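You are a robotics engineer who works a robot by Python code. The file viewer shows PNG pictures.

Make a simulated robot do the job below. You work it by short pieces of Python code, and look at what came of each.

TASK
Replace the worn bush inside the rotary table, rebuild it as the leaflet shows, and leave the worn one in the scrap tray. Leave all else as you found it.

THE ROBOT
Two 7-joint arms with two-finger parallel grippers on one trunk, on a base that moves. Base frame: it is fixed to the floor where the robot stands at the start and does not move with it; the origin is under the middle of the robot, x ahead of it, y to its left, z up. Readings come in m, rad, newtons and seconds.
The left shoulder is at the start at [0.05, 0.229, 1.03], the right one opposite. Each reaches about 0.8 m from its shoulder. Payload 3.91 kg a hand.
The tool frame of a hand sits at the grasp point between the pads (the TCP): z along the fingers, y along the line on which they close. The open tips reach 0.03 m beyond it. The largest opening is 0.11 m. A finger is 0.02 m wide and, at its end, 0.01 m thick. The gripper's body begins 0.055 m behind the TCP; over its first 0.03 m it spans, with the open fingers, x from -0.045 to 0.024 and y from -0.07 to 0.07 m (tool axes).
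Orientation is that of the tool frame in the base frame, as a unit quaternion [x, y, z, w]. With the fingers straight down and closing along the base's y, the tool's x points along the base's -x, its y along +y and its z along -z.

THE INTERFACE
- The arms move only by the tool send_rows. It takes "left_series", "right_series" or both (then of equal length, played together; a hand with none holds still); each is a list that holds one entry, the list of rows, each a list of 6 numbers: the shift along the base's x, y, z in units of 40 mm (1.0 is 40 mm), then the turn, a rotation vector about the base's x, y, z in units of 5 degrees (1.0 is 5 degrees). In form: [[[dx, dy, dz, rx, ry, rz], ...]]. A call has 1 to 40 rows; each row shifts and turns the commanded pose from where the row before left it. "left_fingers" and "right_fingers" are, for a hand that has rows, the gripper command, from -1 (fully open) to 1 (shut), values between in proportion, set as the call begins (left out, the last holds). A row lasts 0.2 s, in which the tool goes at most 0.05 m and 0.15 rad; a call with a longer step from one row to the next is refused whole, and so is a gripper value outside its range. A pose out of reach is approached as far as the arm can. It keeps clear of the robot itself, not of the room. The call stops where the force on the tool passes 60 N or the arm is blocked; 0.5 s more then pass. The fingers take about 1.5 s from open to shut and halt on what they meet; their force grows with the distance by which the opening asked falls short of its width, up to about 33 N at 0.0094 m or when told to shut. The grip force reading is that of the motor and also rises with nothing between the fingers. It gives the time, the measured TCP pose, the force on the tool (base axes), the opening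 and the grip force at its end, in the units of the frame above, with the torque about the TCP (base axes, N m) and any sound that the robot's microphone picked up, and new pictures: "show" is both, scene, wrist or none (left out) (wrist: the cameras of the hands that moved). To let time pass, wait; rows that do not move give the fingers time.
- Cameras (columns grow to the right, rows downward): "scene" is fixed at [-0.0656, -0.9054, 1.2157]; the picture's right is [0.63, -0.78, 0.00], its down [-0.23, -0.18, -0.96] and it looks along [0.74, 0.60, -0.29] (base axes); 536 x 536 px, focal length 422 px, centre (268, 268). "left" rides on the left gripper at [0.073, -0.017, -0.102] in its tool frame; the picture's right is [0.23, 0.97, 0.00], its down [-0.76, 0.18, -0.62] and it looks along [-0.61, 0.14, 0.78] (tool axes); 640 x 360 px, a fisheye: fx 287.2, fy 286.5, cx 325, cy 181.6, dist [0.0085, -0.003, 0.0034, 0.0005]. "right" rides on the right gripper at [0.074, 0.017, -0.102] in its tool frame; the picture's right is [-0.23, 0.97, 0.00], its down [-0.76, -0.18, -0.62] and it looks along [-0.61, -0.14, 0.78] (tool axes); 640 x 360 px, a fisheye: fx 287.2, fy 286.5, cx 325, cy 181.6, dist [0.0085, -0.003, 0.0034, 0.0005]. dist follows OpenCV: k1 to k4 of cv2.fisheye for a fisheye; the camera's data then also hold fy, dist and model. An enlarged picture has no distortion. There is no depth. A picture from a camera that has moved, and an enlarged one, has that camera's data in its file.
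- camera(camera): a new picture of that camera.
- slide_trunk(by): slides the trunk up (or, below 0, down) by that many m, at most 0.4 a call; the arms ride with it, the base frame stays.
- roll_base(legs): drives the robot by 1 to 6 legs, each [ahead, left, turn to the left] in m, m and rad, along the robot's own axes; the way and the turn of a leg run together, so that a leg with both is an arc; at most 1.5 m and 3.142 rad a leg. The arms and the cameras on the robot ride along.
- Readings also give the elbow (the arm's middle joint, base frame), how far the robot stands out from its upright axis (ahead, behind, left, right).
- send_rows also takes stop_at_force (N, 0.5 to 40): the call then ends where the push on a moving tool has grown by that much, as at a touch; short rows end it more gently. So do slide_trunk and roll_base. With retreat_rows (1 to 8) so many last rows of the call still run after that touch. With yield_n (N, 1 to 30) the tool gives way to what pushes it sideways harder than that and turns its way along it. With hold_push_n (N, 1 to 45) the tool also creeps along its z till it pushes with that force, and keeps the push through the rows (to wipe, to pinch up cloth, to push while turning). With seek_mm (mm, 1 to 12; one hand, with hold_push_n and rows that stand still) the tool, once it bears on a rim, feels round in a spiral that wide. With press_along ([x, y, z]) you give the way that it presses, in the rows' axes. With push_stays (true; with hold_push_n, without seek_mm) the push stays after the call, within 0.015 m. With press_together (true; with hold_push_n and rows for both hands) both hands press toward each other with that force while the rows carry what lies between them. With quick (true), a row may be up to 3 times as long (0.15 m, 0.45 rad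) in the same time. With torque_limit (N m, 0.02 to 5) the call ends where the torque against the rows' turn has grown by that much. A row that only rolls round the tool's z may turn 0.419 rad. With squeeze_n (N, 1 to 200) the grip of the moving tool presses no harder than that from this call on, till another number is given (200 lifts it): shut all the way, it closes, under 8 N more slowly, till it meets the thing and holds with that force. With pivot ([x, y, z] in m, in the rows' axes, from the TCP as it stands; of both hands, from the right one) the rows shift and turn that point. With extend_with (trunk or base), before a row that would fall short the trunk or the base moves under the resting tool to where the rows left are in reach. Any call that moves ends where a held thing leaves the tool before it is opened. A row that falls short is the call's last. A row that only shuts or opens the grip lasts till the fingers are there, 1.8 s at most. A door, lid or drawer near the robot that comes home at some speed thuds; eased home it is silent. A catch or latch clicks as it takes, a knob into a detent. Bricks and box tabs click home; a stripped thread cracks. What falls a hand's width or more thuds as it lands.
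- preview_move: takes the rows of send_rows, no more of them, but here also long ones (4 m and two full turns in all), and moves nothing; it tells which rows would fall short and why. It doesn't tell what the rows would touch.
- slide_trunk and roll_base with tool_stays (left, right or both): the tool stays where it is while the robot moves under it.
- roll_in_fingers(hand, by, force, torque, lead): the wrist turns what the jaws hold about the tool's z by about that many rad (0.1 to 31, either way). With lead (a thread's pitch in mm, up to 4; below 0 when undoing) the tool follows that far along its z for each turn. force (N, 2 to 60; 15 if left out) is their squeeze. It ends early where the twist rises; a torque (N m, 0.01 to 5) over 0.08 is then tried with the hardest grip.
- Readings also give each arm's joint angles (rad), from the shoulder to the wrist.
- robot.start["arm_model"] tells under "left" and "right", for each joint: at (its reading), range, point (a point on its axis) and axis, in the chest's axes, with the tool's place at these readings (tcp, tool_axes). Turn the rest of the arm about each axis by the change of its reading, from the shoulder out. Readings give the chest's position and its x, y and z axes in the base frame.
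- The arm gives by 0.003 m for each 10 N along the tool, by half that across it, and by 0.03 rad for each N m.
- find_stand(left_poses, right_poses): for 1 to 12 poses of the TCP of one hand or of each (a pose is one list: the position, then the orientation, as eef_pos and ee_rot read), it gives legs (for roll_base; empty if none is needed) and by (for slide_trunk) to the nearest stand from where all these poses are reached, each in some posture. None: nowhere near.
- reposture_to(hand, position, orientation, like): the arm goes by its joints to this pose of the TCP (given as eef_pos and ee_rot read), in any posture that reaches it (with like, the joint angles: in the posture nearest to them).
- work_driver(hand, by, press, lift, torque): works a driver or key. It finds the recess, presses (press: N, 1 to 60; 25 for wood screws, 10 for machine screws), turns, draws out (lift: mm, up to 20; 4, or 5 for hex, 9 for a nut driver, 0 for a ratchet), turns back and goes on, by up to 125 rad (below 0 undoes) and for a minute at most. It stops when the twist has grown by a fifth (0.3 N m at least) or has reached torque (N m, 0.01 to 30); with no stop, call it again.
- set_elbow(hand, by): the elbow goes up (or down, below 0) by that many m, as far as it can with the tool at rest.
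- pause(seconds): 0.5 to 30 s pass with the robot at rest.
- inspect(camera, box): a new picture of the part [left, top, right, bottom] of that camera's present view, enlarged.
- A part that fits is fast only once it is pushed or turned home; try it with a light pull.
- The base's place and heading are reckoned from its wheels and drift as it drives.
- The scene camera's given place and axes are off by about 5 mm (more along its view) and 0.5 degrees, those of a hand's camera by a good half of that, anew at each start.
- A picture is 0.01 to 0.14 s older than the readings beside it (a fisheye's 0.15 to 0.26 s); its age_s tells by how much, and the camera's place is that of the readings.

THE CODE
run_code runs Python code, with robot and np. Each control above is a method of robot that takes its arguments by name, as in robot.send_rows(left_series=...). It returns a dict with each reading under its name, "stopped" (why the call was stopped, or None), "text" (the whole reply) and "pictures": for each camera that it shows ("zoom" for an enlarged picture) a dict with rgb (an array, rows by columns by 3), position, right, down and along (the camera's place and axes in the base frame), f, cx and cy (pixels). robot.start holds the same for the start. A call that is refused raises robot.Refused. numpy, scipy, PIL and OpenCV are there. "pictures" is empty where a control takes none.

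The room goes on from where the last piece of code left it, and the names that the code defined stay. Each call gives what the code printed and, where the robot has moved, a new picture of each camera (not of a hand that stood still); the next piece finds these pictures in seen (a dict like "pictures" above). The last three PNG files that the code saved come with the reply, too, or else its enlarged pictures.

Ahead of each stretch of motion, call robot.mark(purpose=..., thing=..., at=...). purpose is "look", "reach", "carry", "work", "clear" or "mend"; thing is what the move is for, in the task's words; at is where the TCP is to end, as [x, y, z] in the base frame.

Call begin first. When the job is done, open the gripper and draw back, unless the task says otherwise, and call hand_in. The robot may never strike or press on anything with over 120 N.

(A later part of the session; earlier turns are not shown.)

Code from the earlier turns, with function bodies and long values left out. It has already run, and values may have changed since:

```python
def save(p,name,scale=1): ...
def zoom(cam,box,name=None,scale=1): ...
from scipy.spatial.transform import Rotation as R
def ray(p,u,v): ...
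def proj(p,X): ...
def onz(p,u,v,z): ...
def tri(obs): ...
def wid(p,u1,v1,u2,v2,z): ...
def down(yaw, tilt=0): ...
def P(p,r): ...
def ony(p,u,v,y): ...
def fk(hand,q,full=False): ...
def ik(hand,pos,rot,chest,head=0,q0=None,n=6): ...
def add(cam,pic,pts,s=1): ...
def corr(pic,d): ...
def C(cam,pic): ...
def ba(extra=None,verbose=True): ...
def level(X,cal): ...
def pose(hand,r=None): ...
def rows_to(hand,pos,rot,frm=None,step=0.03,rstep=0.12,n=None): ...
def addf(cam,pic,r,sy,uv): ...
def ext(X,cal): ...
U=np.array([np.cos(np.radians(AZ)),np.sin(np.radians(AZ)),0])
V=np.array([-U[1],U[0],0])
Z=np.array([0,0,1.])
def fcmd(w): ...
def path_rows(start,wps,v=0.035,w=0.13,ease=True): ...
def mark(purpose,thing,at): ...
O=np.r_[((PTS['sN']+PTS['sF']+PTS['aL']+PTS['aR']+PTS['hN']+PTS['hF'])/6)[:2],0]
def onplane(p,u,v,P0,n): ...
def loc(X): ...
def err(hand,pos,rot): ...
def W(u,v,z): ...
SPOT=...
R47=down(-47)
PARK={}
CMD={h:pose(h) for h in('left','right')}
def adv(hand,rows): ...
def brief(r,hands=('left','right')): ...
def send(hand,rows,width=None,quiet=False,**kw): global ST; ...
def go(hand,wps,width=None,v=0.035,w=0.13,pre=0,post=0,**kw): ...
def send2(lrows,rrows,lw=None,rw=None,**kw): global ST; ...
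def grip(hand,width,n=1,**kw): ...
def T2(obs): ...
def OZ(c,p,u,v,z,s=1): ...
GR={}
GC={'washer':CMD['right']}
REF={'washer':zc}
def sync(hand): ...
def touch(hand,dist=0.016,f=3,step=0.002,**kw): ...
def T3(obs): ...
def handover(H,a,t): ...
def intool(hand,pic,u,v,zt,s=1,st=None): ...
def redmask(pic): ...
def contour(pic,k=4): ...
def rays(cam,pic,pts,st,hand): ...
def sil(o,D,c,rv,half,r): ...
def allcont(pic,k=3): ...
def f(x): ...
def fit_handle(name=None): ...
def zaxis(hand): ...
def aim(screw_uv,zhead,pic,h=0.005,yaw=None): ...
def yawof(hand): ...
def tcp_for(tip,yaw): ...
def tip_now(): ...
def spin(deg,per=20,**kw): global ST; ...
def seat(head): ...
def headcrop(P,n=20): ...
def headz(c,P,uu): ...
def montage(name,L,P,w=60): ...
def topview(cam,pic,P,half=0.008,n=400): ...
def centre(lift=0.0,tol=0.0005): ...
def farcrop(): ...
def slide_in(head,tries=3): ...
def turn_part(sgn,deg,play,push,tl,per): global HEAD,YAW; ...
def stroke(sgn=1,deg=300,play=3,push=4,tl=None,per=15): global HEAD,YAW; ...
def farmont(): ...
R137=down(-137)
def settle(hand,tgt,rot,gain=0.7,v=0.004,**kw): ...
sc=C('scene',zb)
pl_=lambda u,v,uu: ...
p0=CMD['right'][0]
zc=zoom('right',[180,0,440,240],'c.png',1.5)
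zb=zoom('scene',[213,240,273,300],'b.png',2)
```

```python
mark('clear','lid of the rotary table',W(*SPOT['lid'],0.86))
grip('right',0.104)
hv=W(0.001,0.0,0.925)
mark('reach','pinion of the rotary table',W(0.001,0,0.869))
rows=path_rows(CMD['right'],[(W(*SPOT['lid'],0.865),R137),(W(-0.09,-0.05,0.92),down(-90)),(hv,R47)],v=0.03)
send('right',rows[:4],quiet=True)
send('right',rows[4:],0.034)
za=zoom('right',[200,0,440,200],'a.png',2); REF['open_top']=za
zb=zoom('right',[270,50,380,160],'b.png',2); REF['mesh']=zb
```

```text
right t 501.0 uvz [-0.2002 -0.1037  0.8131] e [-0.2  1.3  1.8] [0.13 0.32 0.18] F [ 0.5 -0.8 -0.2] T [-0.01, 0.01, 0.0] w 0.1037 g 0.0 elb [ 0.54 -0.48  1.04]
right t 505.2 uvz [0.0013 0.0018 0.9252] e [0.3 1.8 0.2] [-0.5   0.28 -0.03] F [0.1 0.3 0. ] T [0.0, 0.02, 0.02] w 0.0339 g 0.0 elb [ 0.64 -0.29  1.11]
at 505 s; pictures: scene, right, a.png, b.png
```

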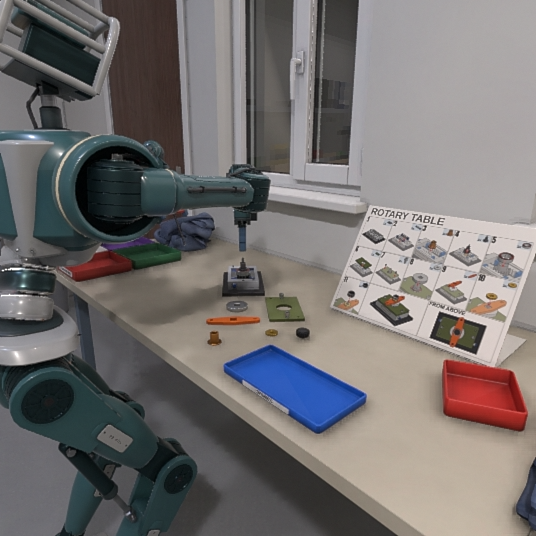

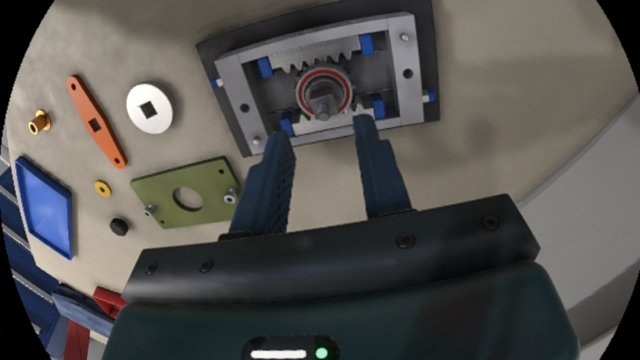

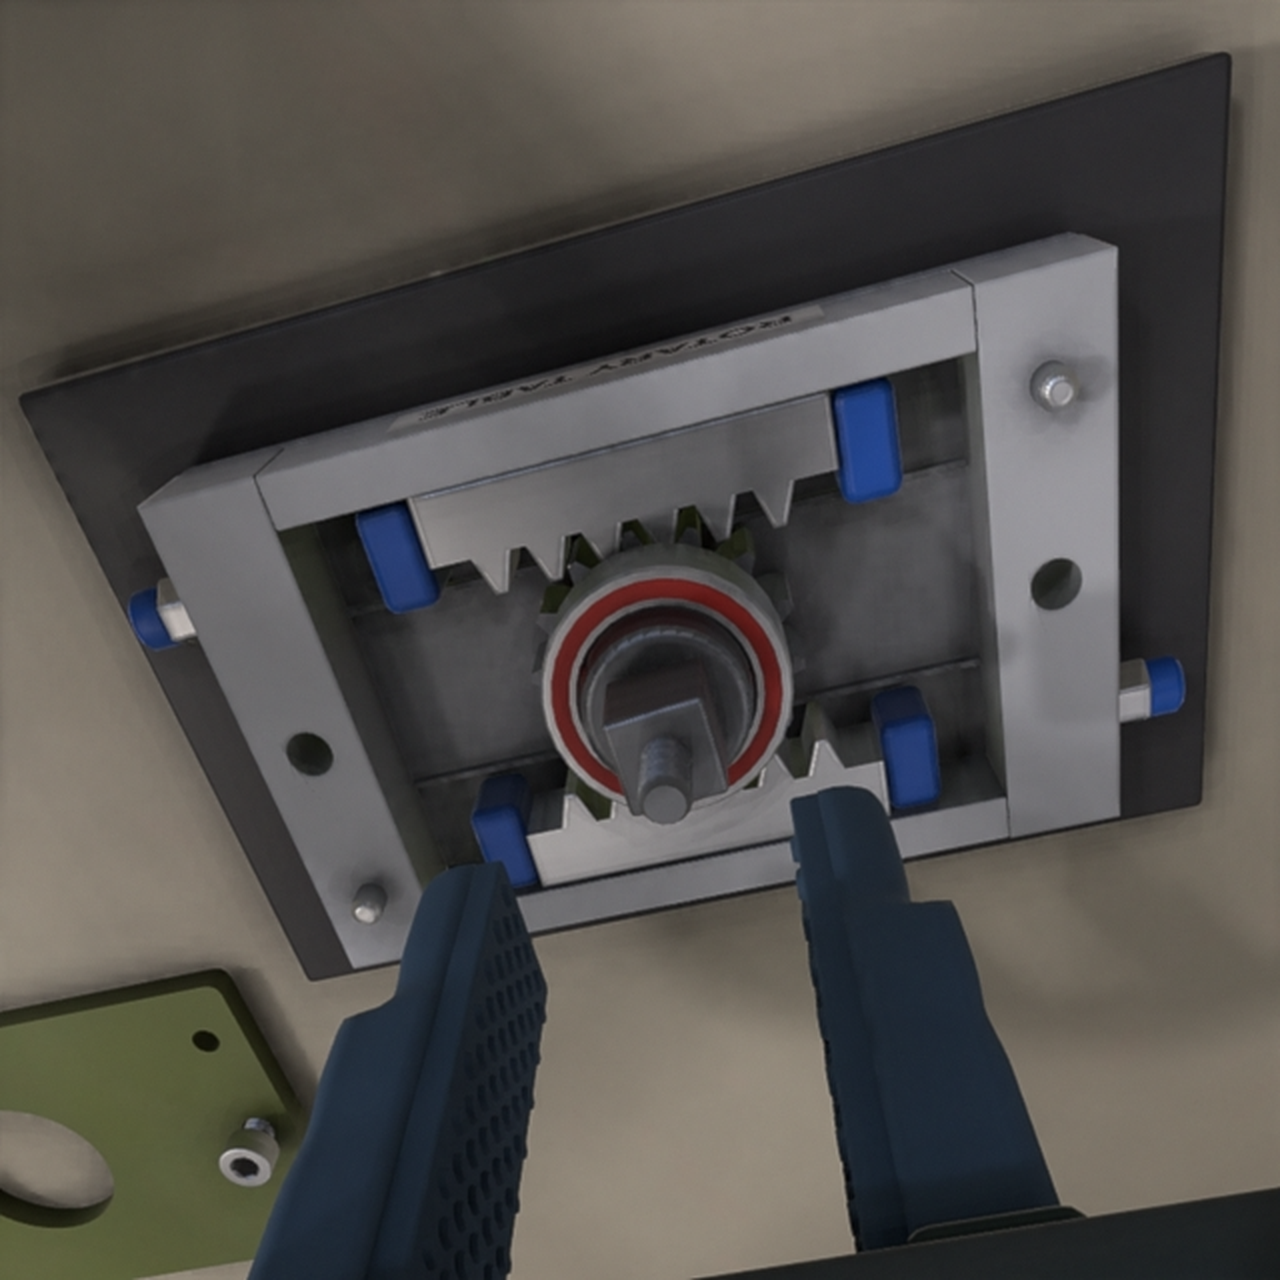

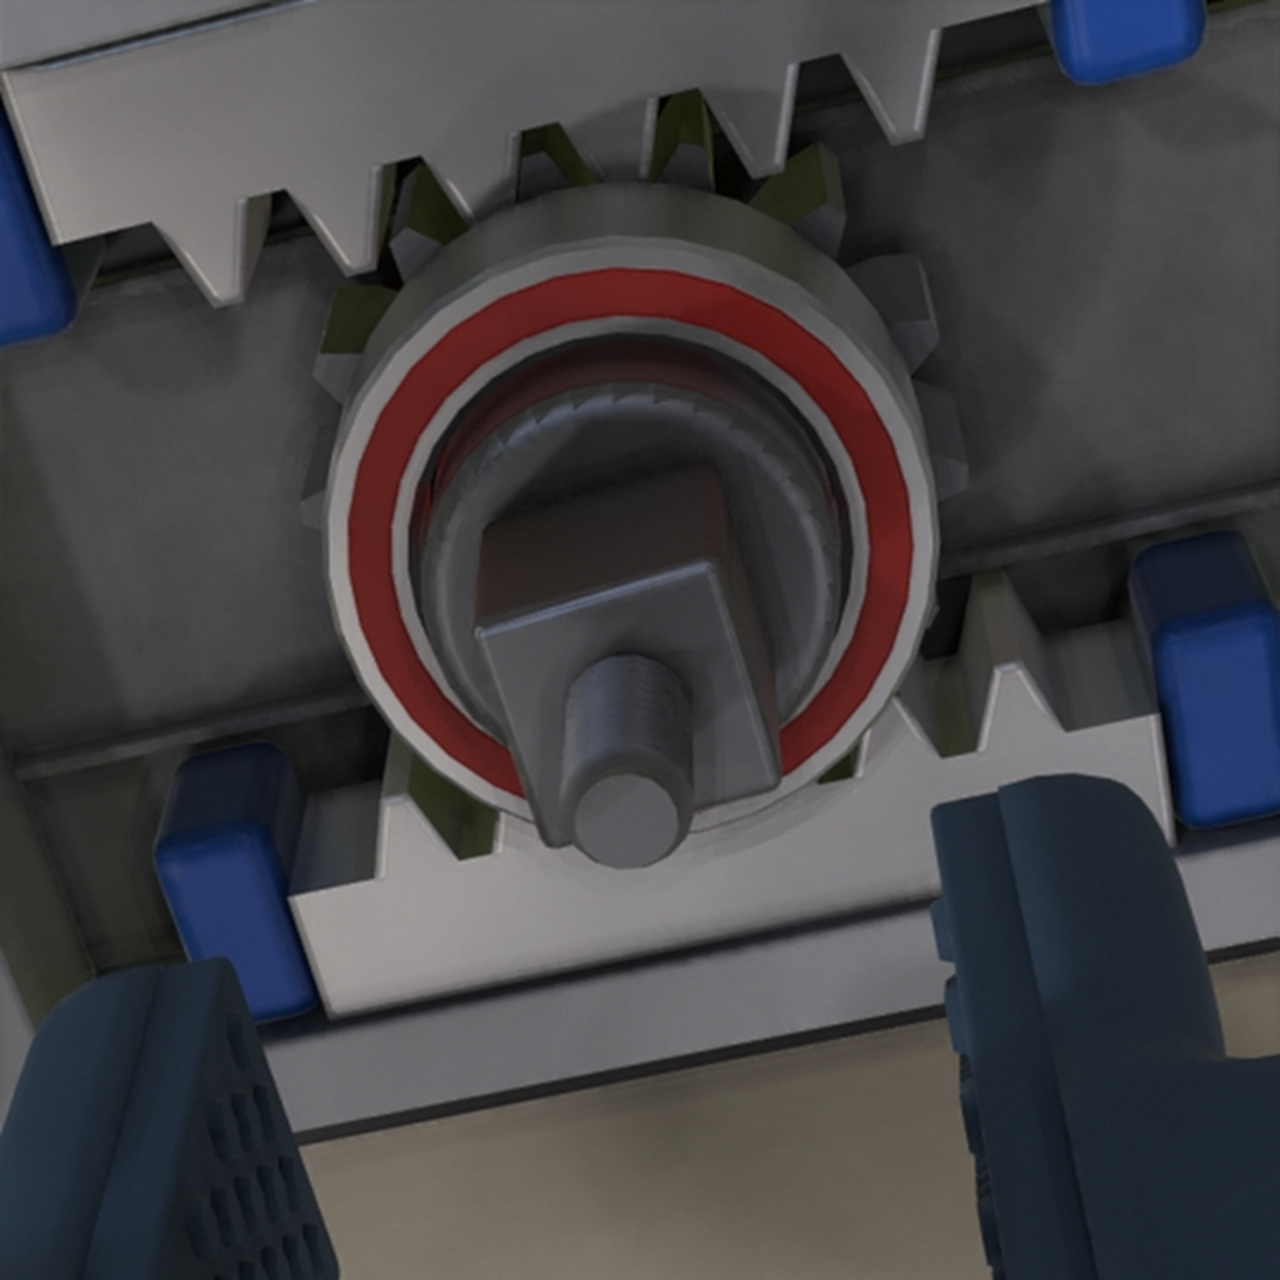

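```python
sq=np.array([OZ('right',zb,u,v,0.854,2) for u,v in((478,630),(710,563),(780,783),(550,848))]);print(sq,sq.mean(0))
print([np.degrees(np.arctan2(*(sq[(i+1)%4]-sq[i])[1::-1])).round(1) for i in range(4)])
print('holes',OZ('right',za,309,753,0.8206,2),OZ('right',za,1056,584,0.8206,2),'dowels',OZ('right',za,367,912,0.828,2),OZ('right',za,1060,392,0.828,2))
print('racks +V',OZ('right',za,408,500,0.819,2),OZ('right',za,830,393,0.819,2),'-V',OZ('right',za,527,836,0.819,2),OZ('right',za,882,761,0.819,2))
print('cavity',OZ('right',za,277,530,0.8206,2),OZ('right',za,975,350,0.8206,2),OZ('right',za,1006,798,0.8206,2))
print('tips',OZ('right',za,500,592,0.819,2),OZ('right',za,823,741,0.819,2))
tgt=W(0.001,0.0,0.869)
settle('right',tgt+Z*0.01,R47,v=0.02)
settle('right',tgt,R47,gain=0.5)
zb=zoom('scene',[213,240,273,300],'b.png',2)
zc=zoom('right',[240,70,400,230],'c.png',1.5)
```

```text
[[-0.0061  0.0046  0.854 ]
 [ 0.0085  0.0055  0.854 ]
 [ 0.0098 -0.0093  0.854 ]
 [-0.0053 -0.0104  0.854 ]] [ 0.0017 -0.0024  0.854 ]
[np.float64(3.5), np.float64(-85.0), np.float64(-175.8), np.float64(93.1)]
holes [-0.0637 -0.0016  0.8206] [ 0.0671 -0.0017  0.8206] dowels [-0.0629 -0.0308  0.828 ] [0.0669 0.028  0.828 ]
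racks +V [-0.032   0.0338  0.819 ] [0.0353 0.0336 0.819 ] -V [-0.0311 -0.0267  0.819 ] [ 0.0358 -0.0267  0.819 ]
cavity [-0.0535  0.0346  0.8206] [0.0566 0.0347 0.8206] [ 0.0569 -0.0382  0.8206]
tips [-0.0222  0.017   0.819 ] [ 0.026  -0.0206  0.819 ]
right t 506.7 uvz [0.0013 0.0008 0.8797] e [0.3 0.8 0.7] [-0.39  0.33 -0.03] F [ 0.  -0.7  0.7] T [0.05, 0.0, 0.0] w 0.0339 g 0.2 elb [ 0.64 -0.29  1.08]
right t 508.0 uvz [ 0.0003 -0.0013  0.8686] e [-0.7 -1.3 -0.4] [-0.44  0.43 -0.03] F [-0.2  0.7  0. ] T [0.01, 0.0, -0.01] w 0.0339 g 0.1 elb [ 0.64 -0.29  1.08]
at 508 s; pictures: scene, right, b.png, c.png
```

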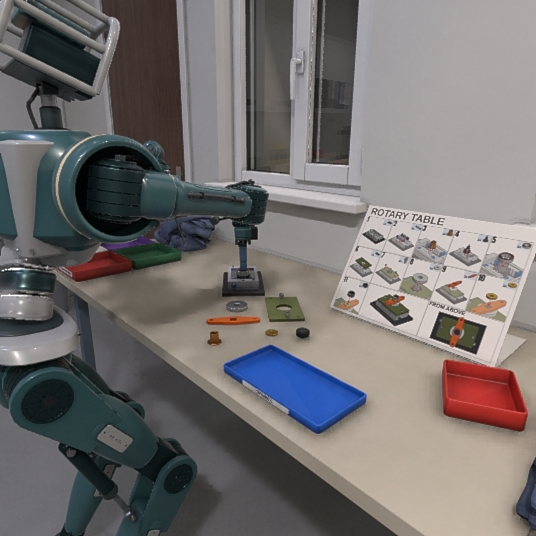

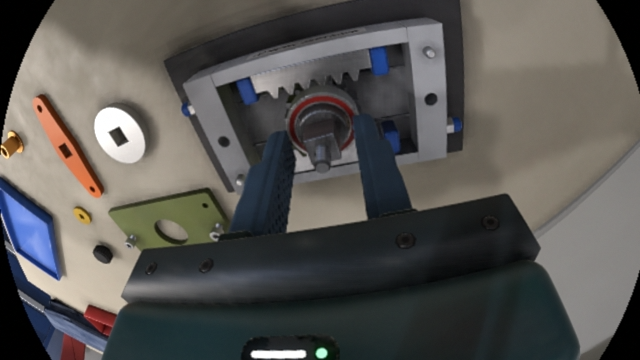

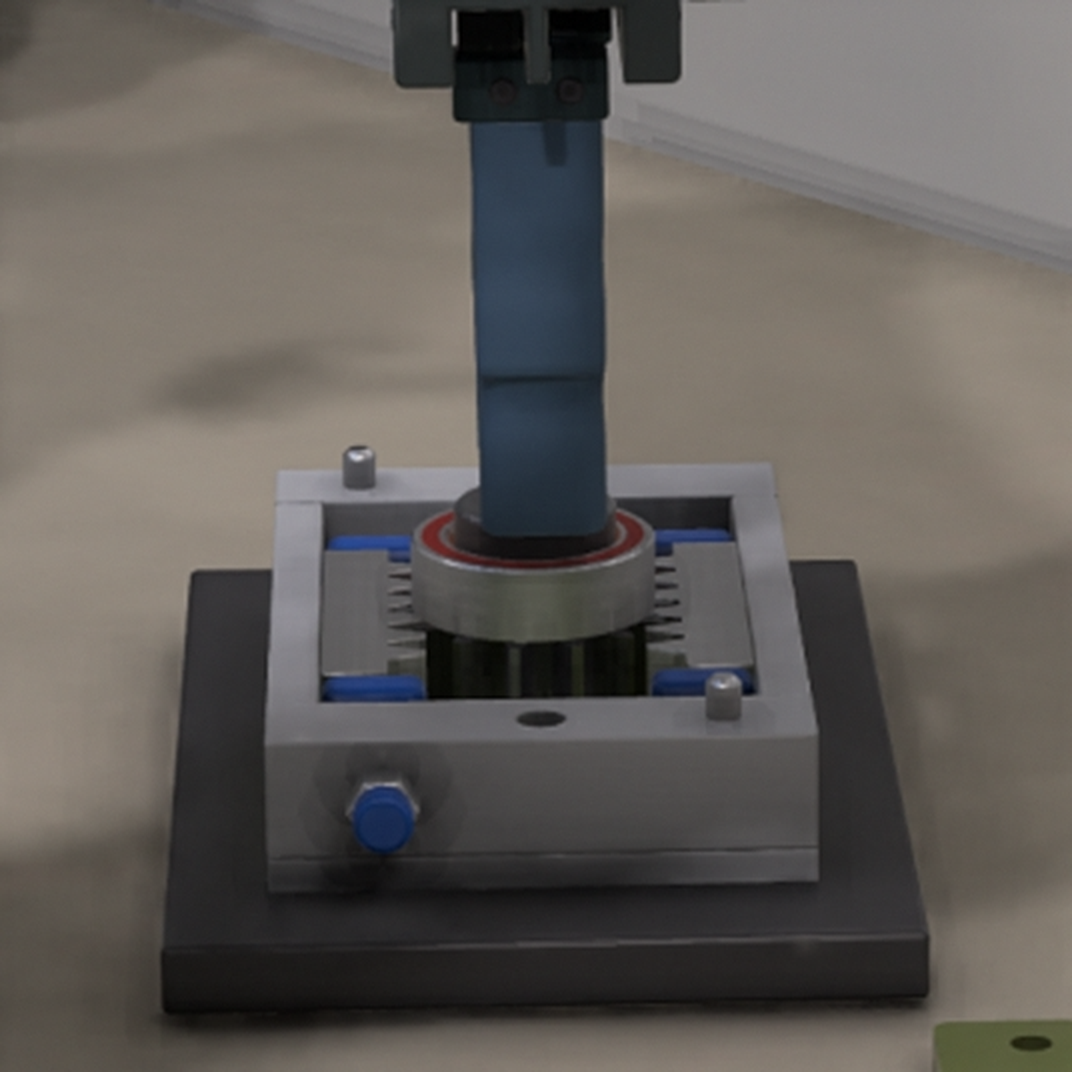

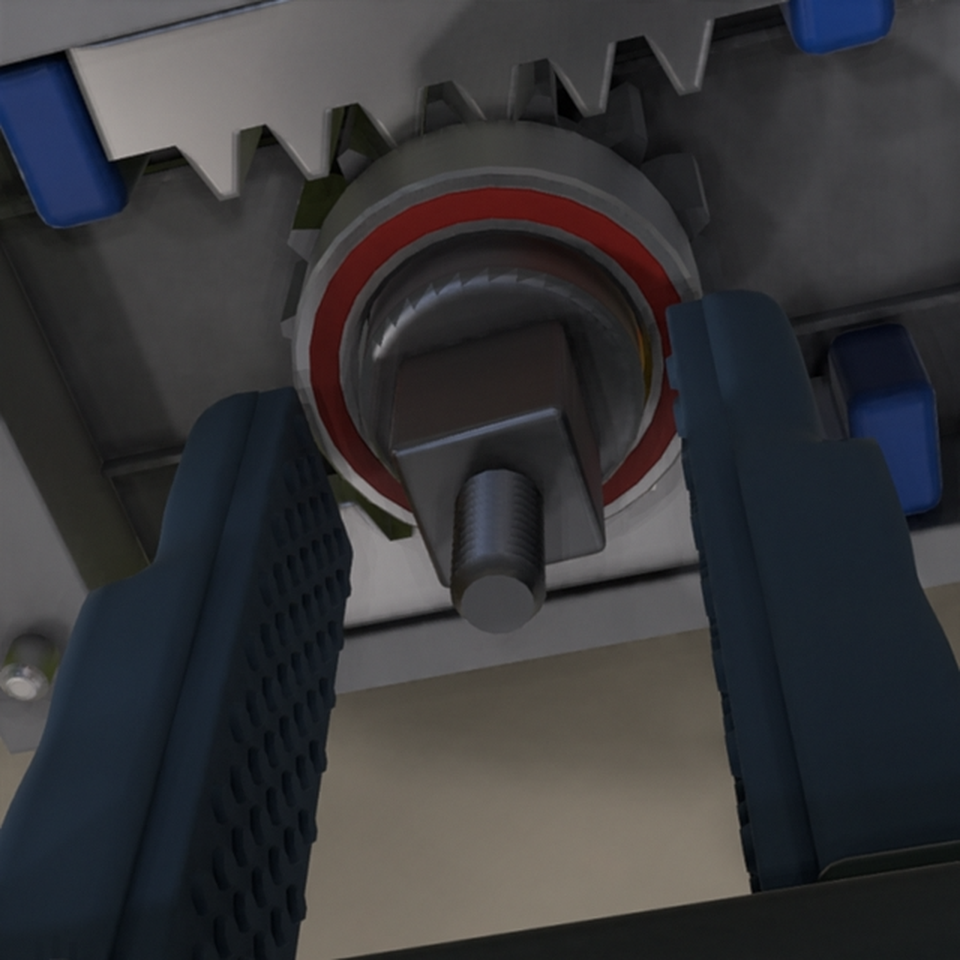

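```python
def syncrot(hand,gain=0.7):
    er=(pose(hand)[1]*CMD[hand][1].inv()).as_rotvec(); CMD[hand]=(CMD[hand][0],R.from_rotvec(gain*er)*CMD[hand][1])
syncrot('right')
go('right',[(CMD['right'][0]+V*0.0005,R47)],quiet=True)
grip('right',0.0,n=4,squeeze_n=22)
GR['pinion']=pose('right'); GC['pinion']=CMD['right']
REF['pinion']=zoom('right',[200,0,440,240],'a.png',1.5)
REF['pinion_s']=zoom('scene',[213,240,273,300])
mark('carry','pinion of the rotary table',W(*SPOT['pinion'],0.85))
p0=CMD['right'][0]
go('right',[(p0+Z*0.03,R47)],v=0.004,stop_at_force=12)
zb=zoom('scene',[213,240,273,300],'b.png',2)
zc=zoom('right',[200,0,440,240],'c.png',1.5)
```

```text
right t 510.4 uvz [ 0.0003 -0.0009  0.8696] e [-0.7 -1.4  0.6] [-0.16 -0.2  -0.13] F [ 0.4 -0.3  0.3] T [0.0, 0.03, 0.01] w 0.0157 g 19.5 elb [ 0.64 -0.28  1.08]
right t 512.9 uvz [-0.0001 -0.      0.8996] e [-1.1 -0.5  0.6] [-0.16 -0.2  -0.13] F [ 0.1 -0.1 -2.8] T [0.0, -0.02, -0.03] w 0.0157 g 19.1 elb [ 0.64 -0.29  1.09]
at 513 s; pictures: scene, right, a.png, b.png, c.png
```

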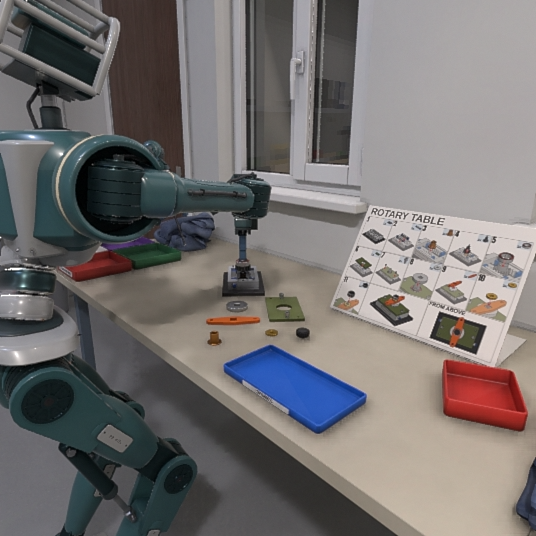

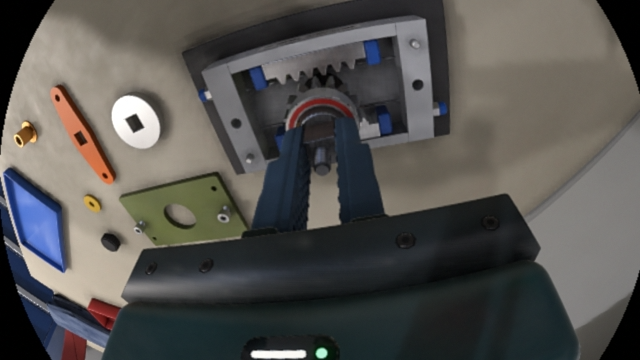

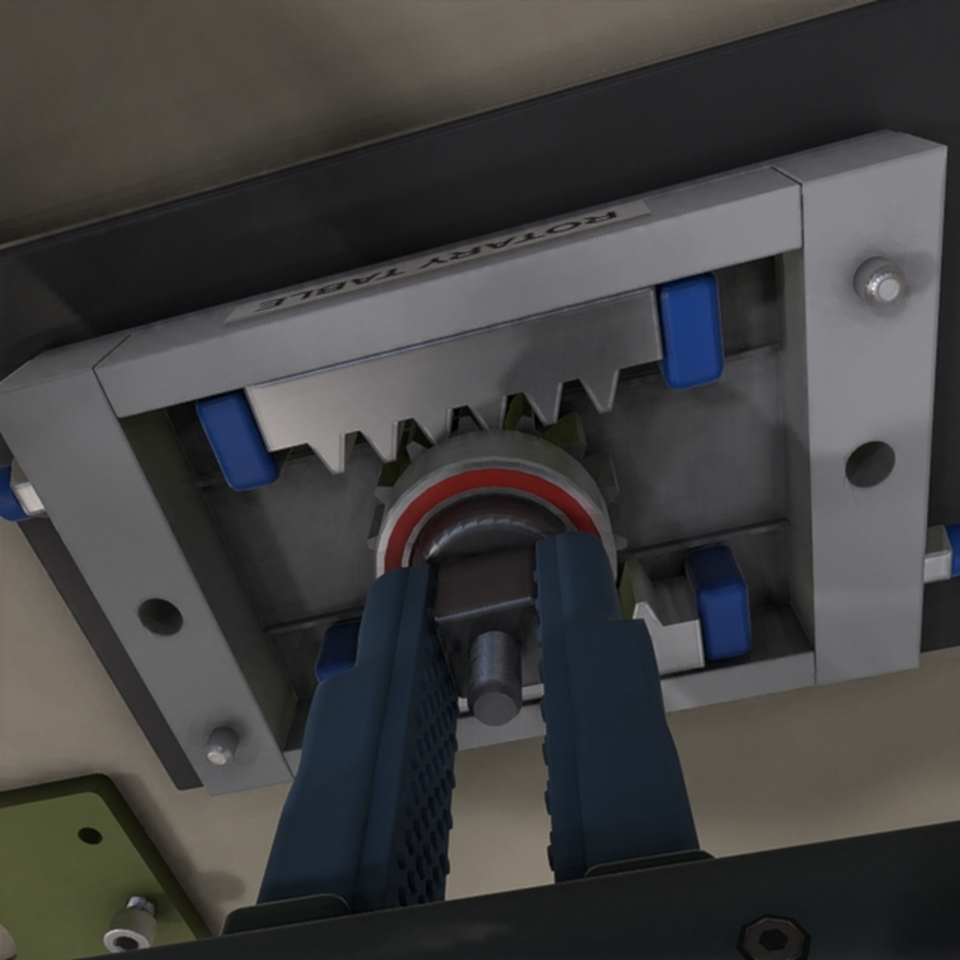

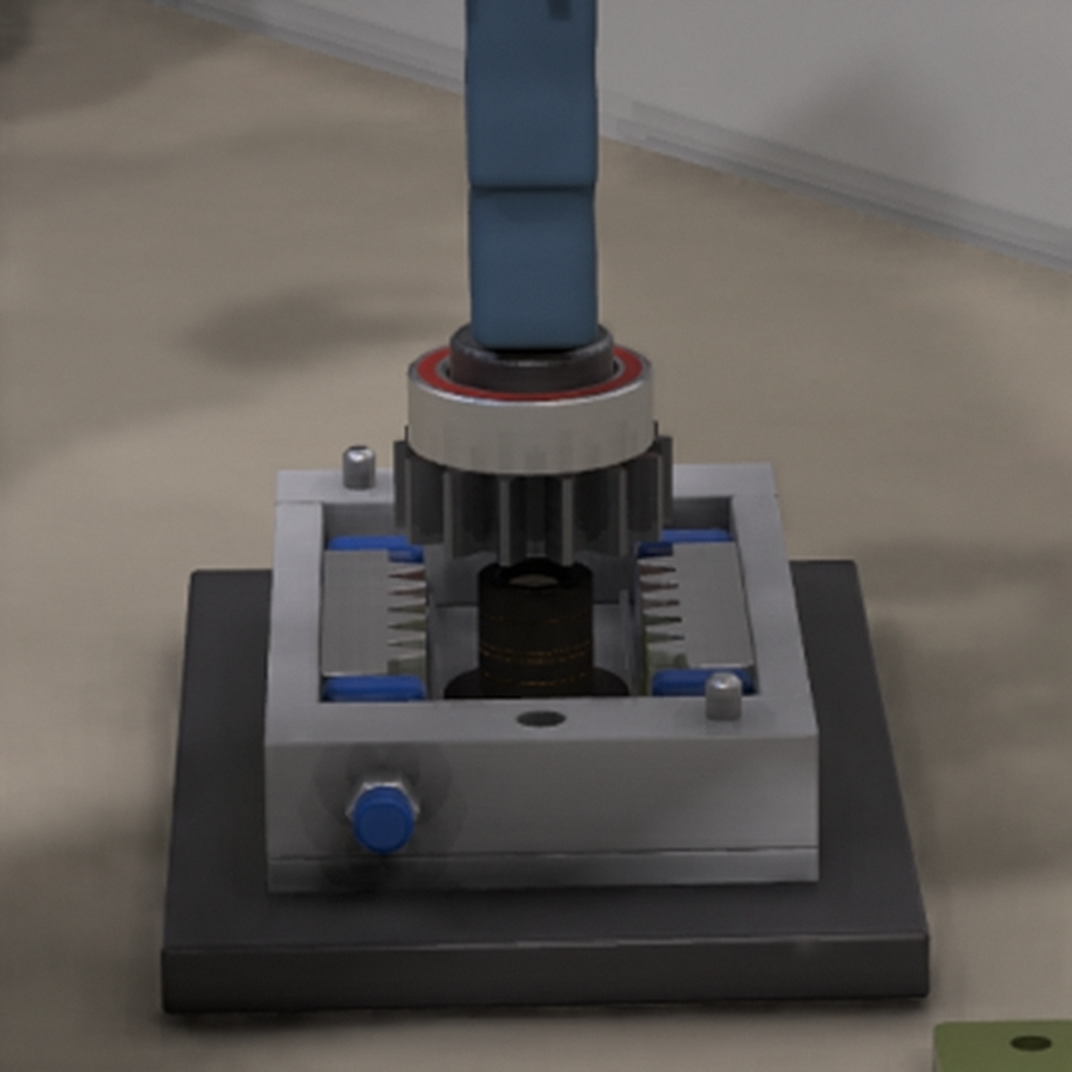

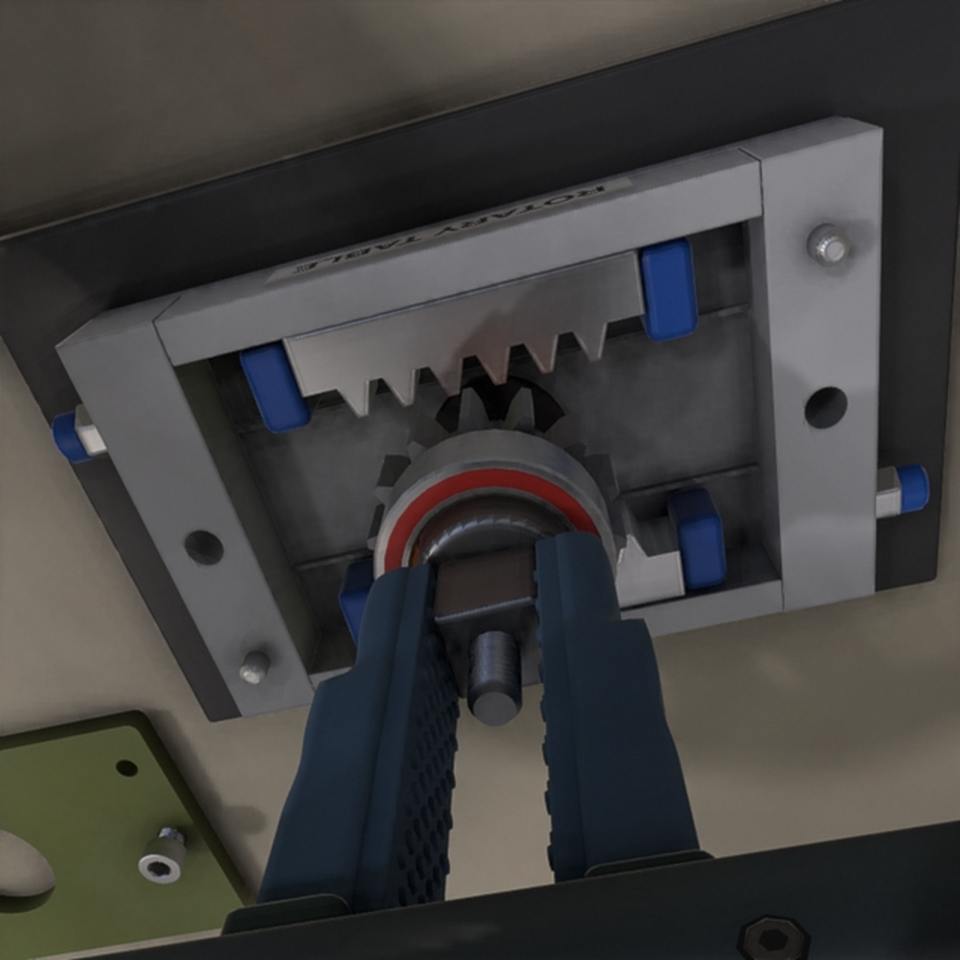

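```python
REF['pinion_up']=(zb,zc,pose('right'))
sc=C('scene',zb)
print('gear bottom',pl_(535,566,-0.0225),'bush top front',pl_(536,590,-0.0095),'bush sides',pl_(478,600,0),pl_(593,600,0),'flange',pl_(444,690,0),pl_(629,690,0))
go('right',[(p0+Z*0.048,R47),(W(-0.06,0.05,0.92),R47),(W(*SPOT['pinion'],0.89),R47),(W(*SPOT['pinion'],0.858),R47)],v=0.022)
touch('right',0.018,f=4)
PARK['pinion']=pose('right'); REF['pinion_park']=zoom('right',[200,0,440,240],'c.png',1.5)
zb=zoom('scene',[213,240,273,300],'b.png',2); REF['empty_s']=zb
```

```text
gear bottom [-0.0225 -0.0001  0.833 ] bush top front [-0.0095 -0.0005  0.8245] bush sides [-0.      0.0092  0.8198] [-0.     -0.0104  0.8195] flange [-0.      0.0152  0.8037] [-0.     -0.0164  0.8032]
right t 516.4 uvz [-0.1701  0.1232  0.8584] e [-0.1 -1.8  0.4] [-0.16 -0.2  -0.13] F [-0.1 -1.6 -3.3] T [0.01, -0.01, 0.0] w 0.0157 g 19.7 elb [ 0.6  -0.4   1.05]
right t 518.5 uvz [-0.1699  0.1243  0.8469] e [ 0.1 -0.7  0. ] [-0.16 -0.2  -0.13] F [ 0.1 -0.1 -2.3] T [-0.01, -0.01, 0.0] w 0.0157 g 19.6 elb [ 0.6  -0.4   1.04]
  >> ["stopped in row 8 (right hand): the force on the tool changed by as much as was asked; the commanded pose now lies on the row's line, as far along as the tool got"]
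at 519 s; pictures: scene, right, c.png, b.png
```

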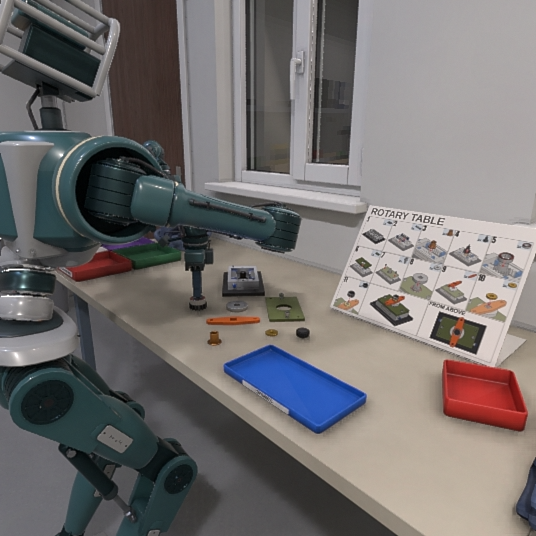

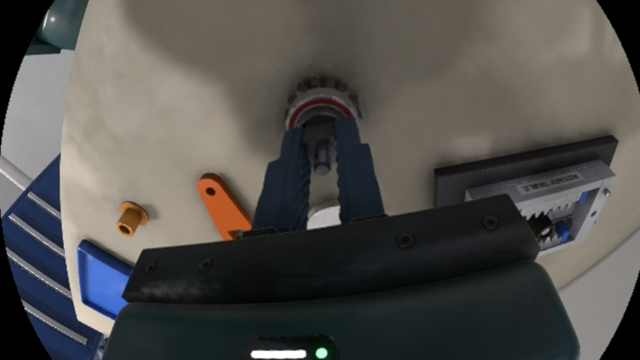

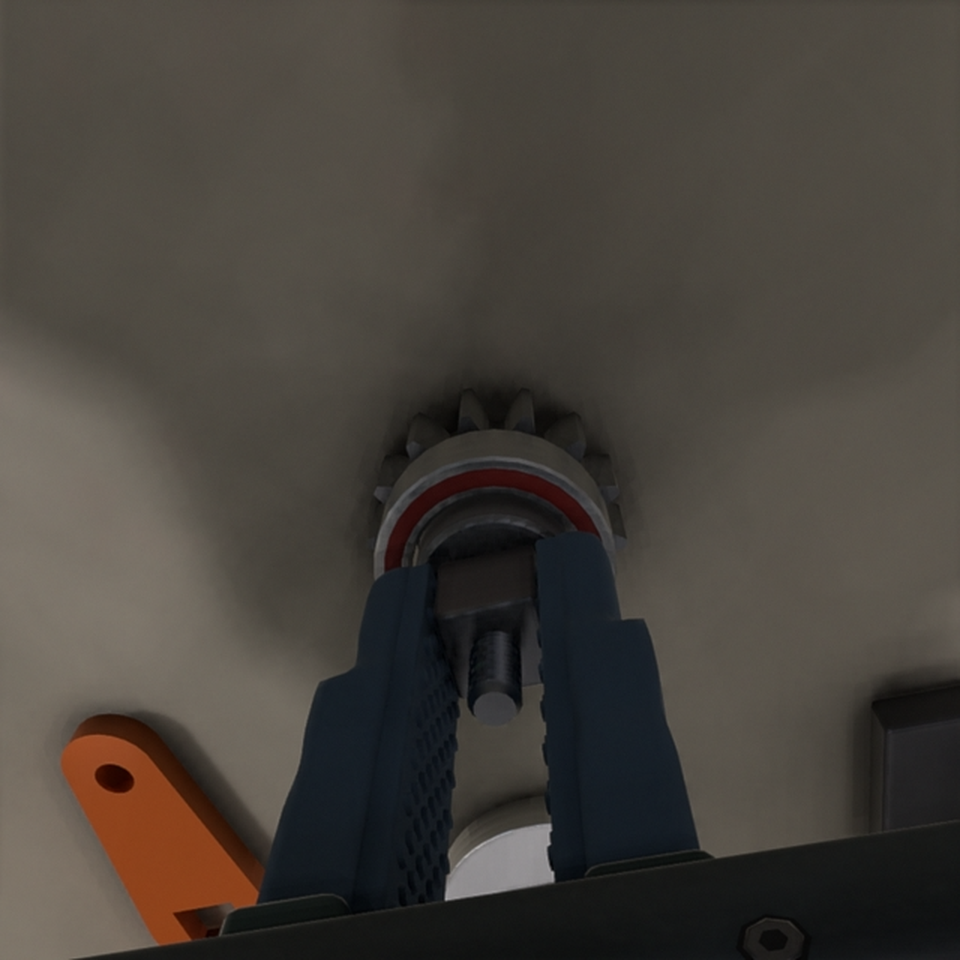

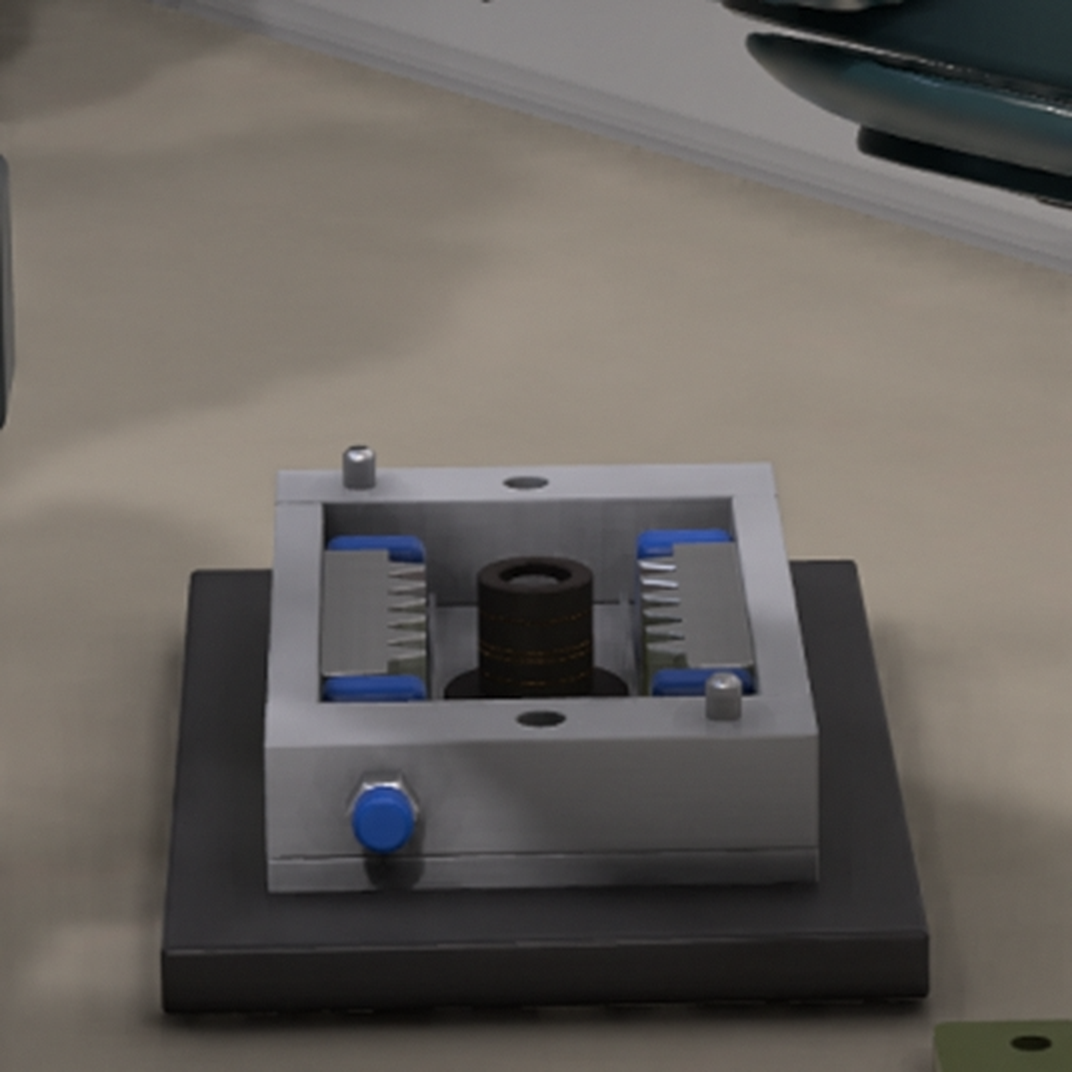

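```python
znb1=zoom('right',[100,185,165,250],'a.png')
mark('clear','pinion of the rotary table',W(*SPOT['pinion'],0.90))
grip('right',0.036)
tgt=W(0.0005,-0.0003,0.840)
mark('reach','worn bush',tgt)
go('right',[(W(*SPOT['pinion'],0.895),R47),(W(-0.11,0.08,0.905),R47),(tgt+Z*0.045,R47),(tgt+Z*0.025,R47)],v=0.025)
settle('right',tgt,R47,v=0.007,stop_at_force=5)
zb=zoom('scene',[213,240,273,300],'b.png',2)
zc=zoom('right',[240,70,400,230],'c.png',1.5)
```

```text
right t 519.1 uvz [-0.1717  0.1245  0.8469] e [-1.7 -0.5  0. ] [-0.16 -0.2  -0.13] F [-0.  -0.6  1.2] T [-0.04, 0.03, 0.03] w 0.0358 g 0.0 elb [ 0.6  -0.4   1.04]
right t 522.4 uvz [-0.002  -0.002   0.8656] e [-2.5 -1.7  0.6] [-0.06 -0.15  0.08] F [-0.3 -0.6  0.3] T [-0.03, -0.05, -0.01] w 0.0358 g 0.2 elb [ 0.64 -0.29  1.08]
right t 524.2 uvz [ 0.0019 -0.0015  0.8395] e [ 1.4 -1.2 -0.5] [ 0.09 -0.21 -0.03] F [-0.5  0.1 -0.7] T [-0.03, 0.0, 0.0] w 0.0358 g 0.2 elb [ 0.63 -0.28  1.06]
at 524 s; pictures: scene, right, a.png, b.png, c.png
```

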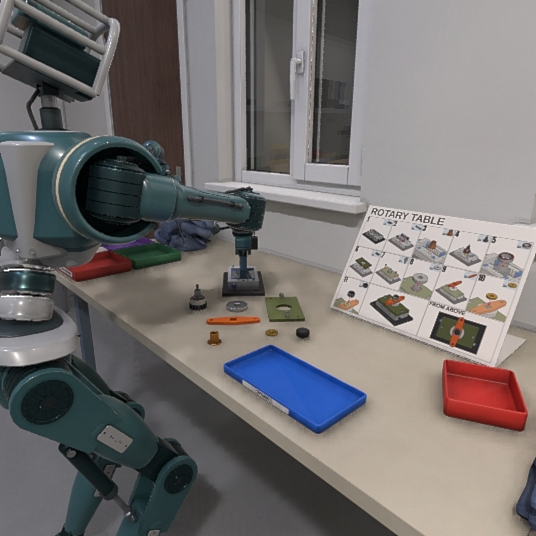

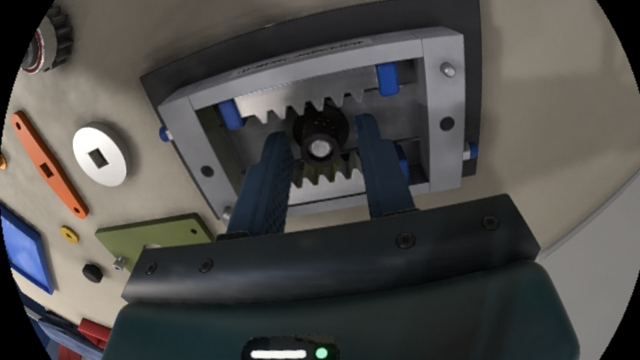

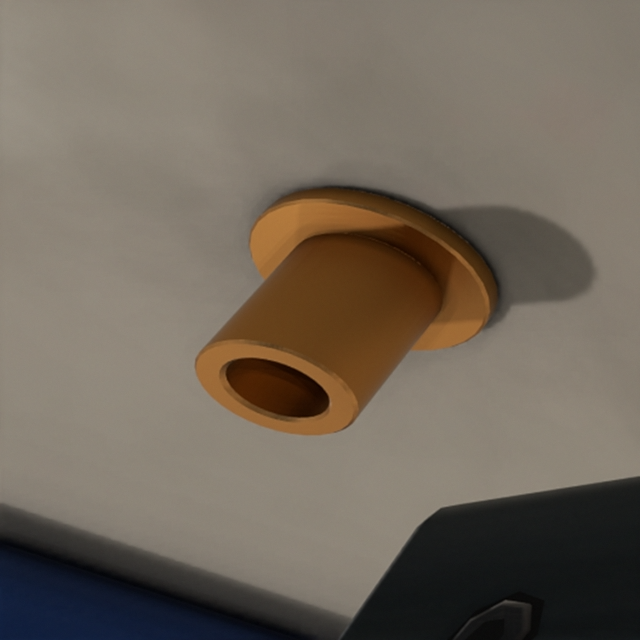

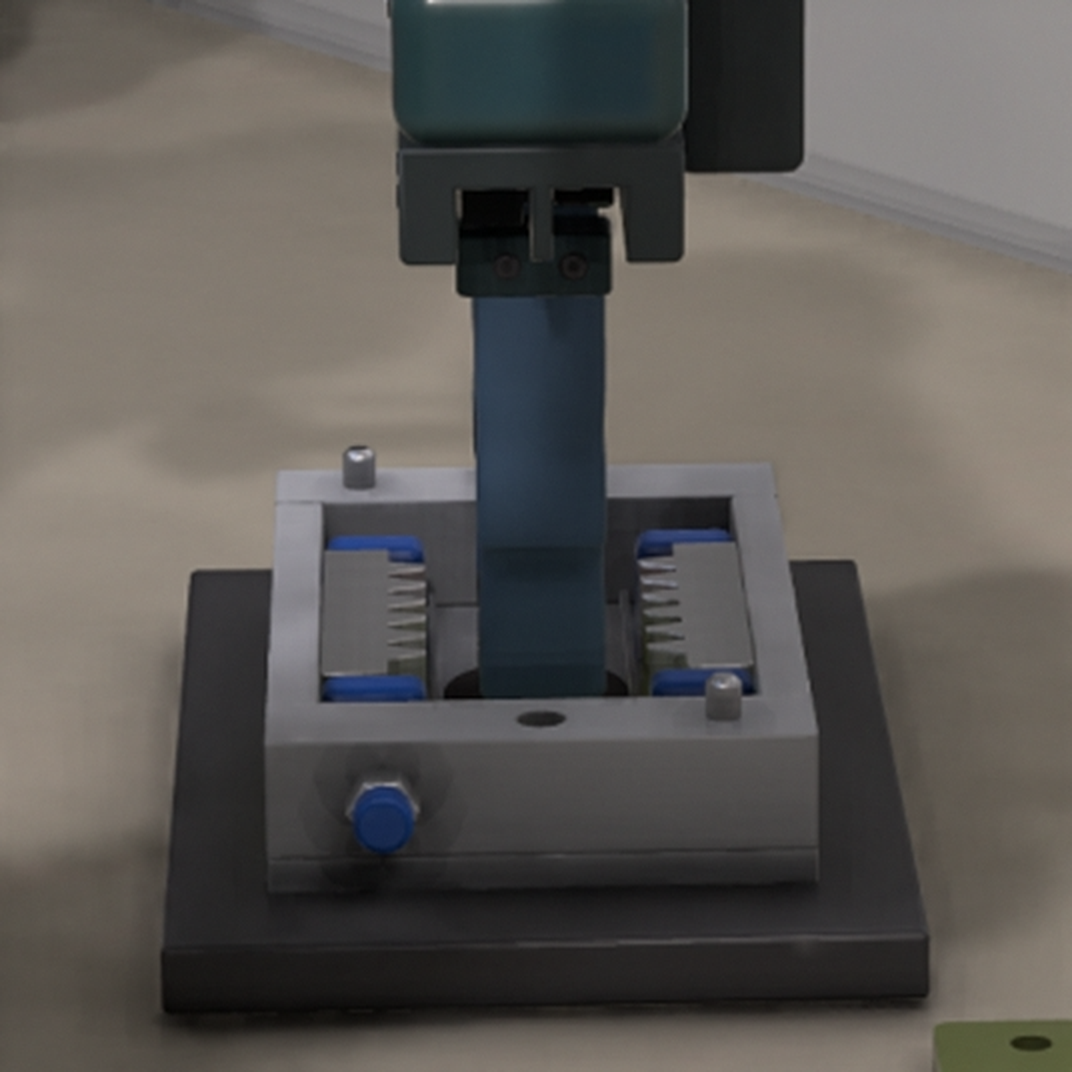

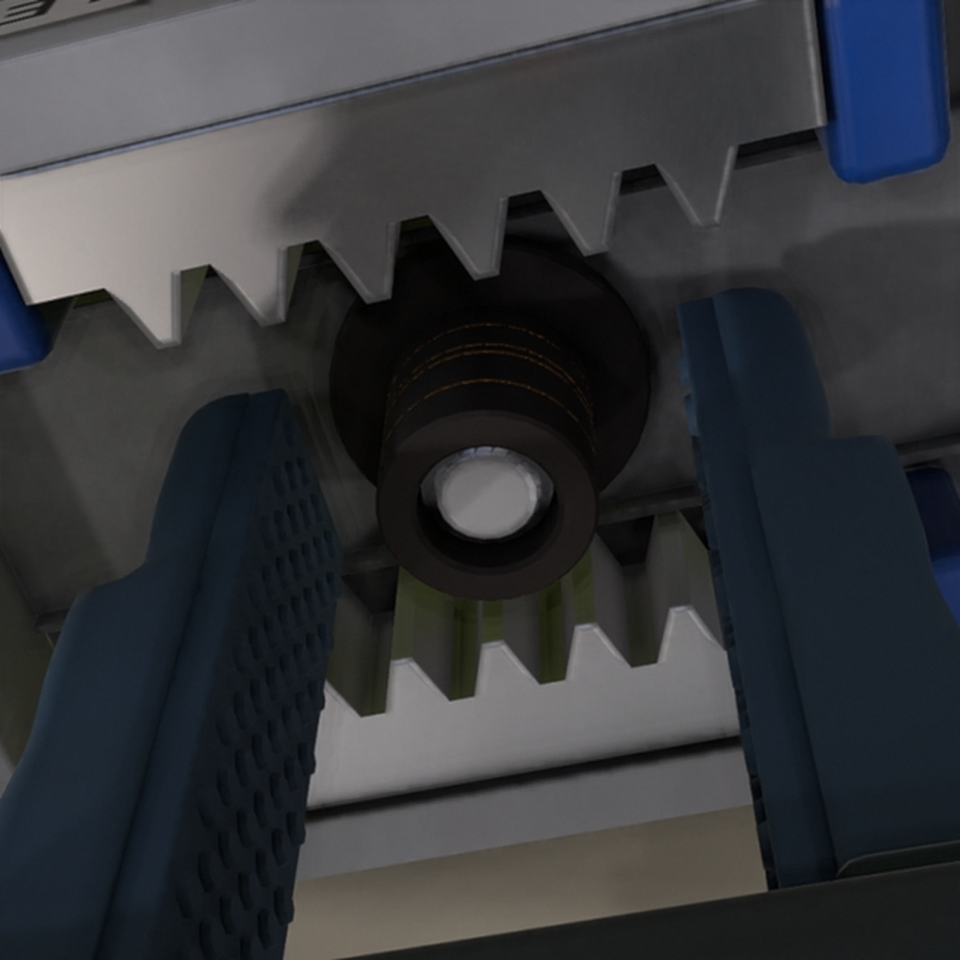

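```python
go('right',[(CMD['right'][0]+V*0.0005-U*0.0005,R47)],quiet=True)
grip('right',0.0,n=4,squeeze_n=22)
GR['bush']=pose('right'); GC['bush']=CMD['right']
REF['bush']=zoom('right',[240,70,400,230],'a.png',1.5)
mark('carry','worn bush',[0.65,-0.80,0.83])
p0=CMD['right'][0]
go('right',[(p0+Z*0.032,R47)],v=0.004,stop_at_force=20)
zb=zoom('scene',[213,240,273,300],'b.png',2)
zc=zoom('right',[200,0,440,240],'c.png',1.5)
```

```text
right t 526.2 uvz [ 0.0012 -0.0015  0.8394] e [ 1.2 -1.7 -0.6] [ 0.15 -0.06 -0.03] F [-0.6  0.4 -0.5] T [-0.03, 0.01, -0.01] w 0.019 g 18.9 elb [ 0.63 -0.28  1.06]
right t 528.7 uvz [0.0012 0.0015 0.8704] e [ 1.2  1.3 -1.6] [ 0.15 -0.06 -0.03] F [-0.7 -0.9 -1. ] T [0.03, 0.0, 0.0] w 0.019 g 18.5 elb [ 0.64 -0.29  1.08]
at 529 s; pictures: scene, right, a.png, b.png, c.png
```

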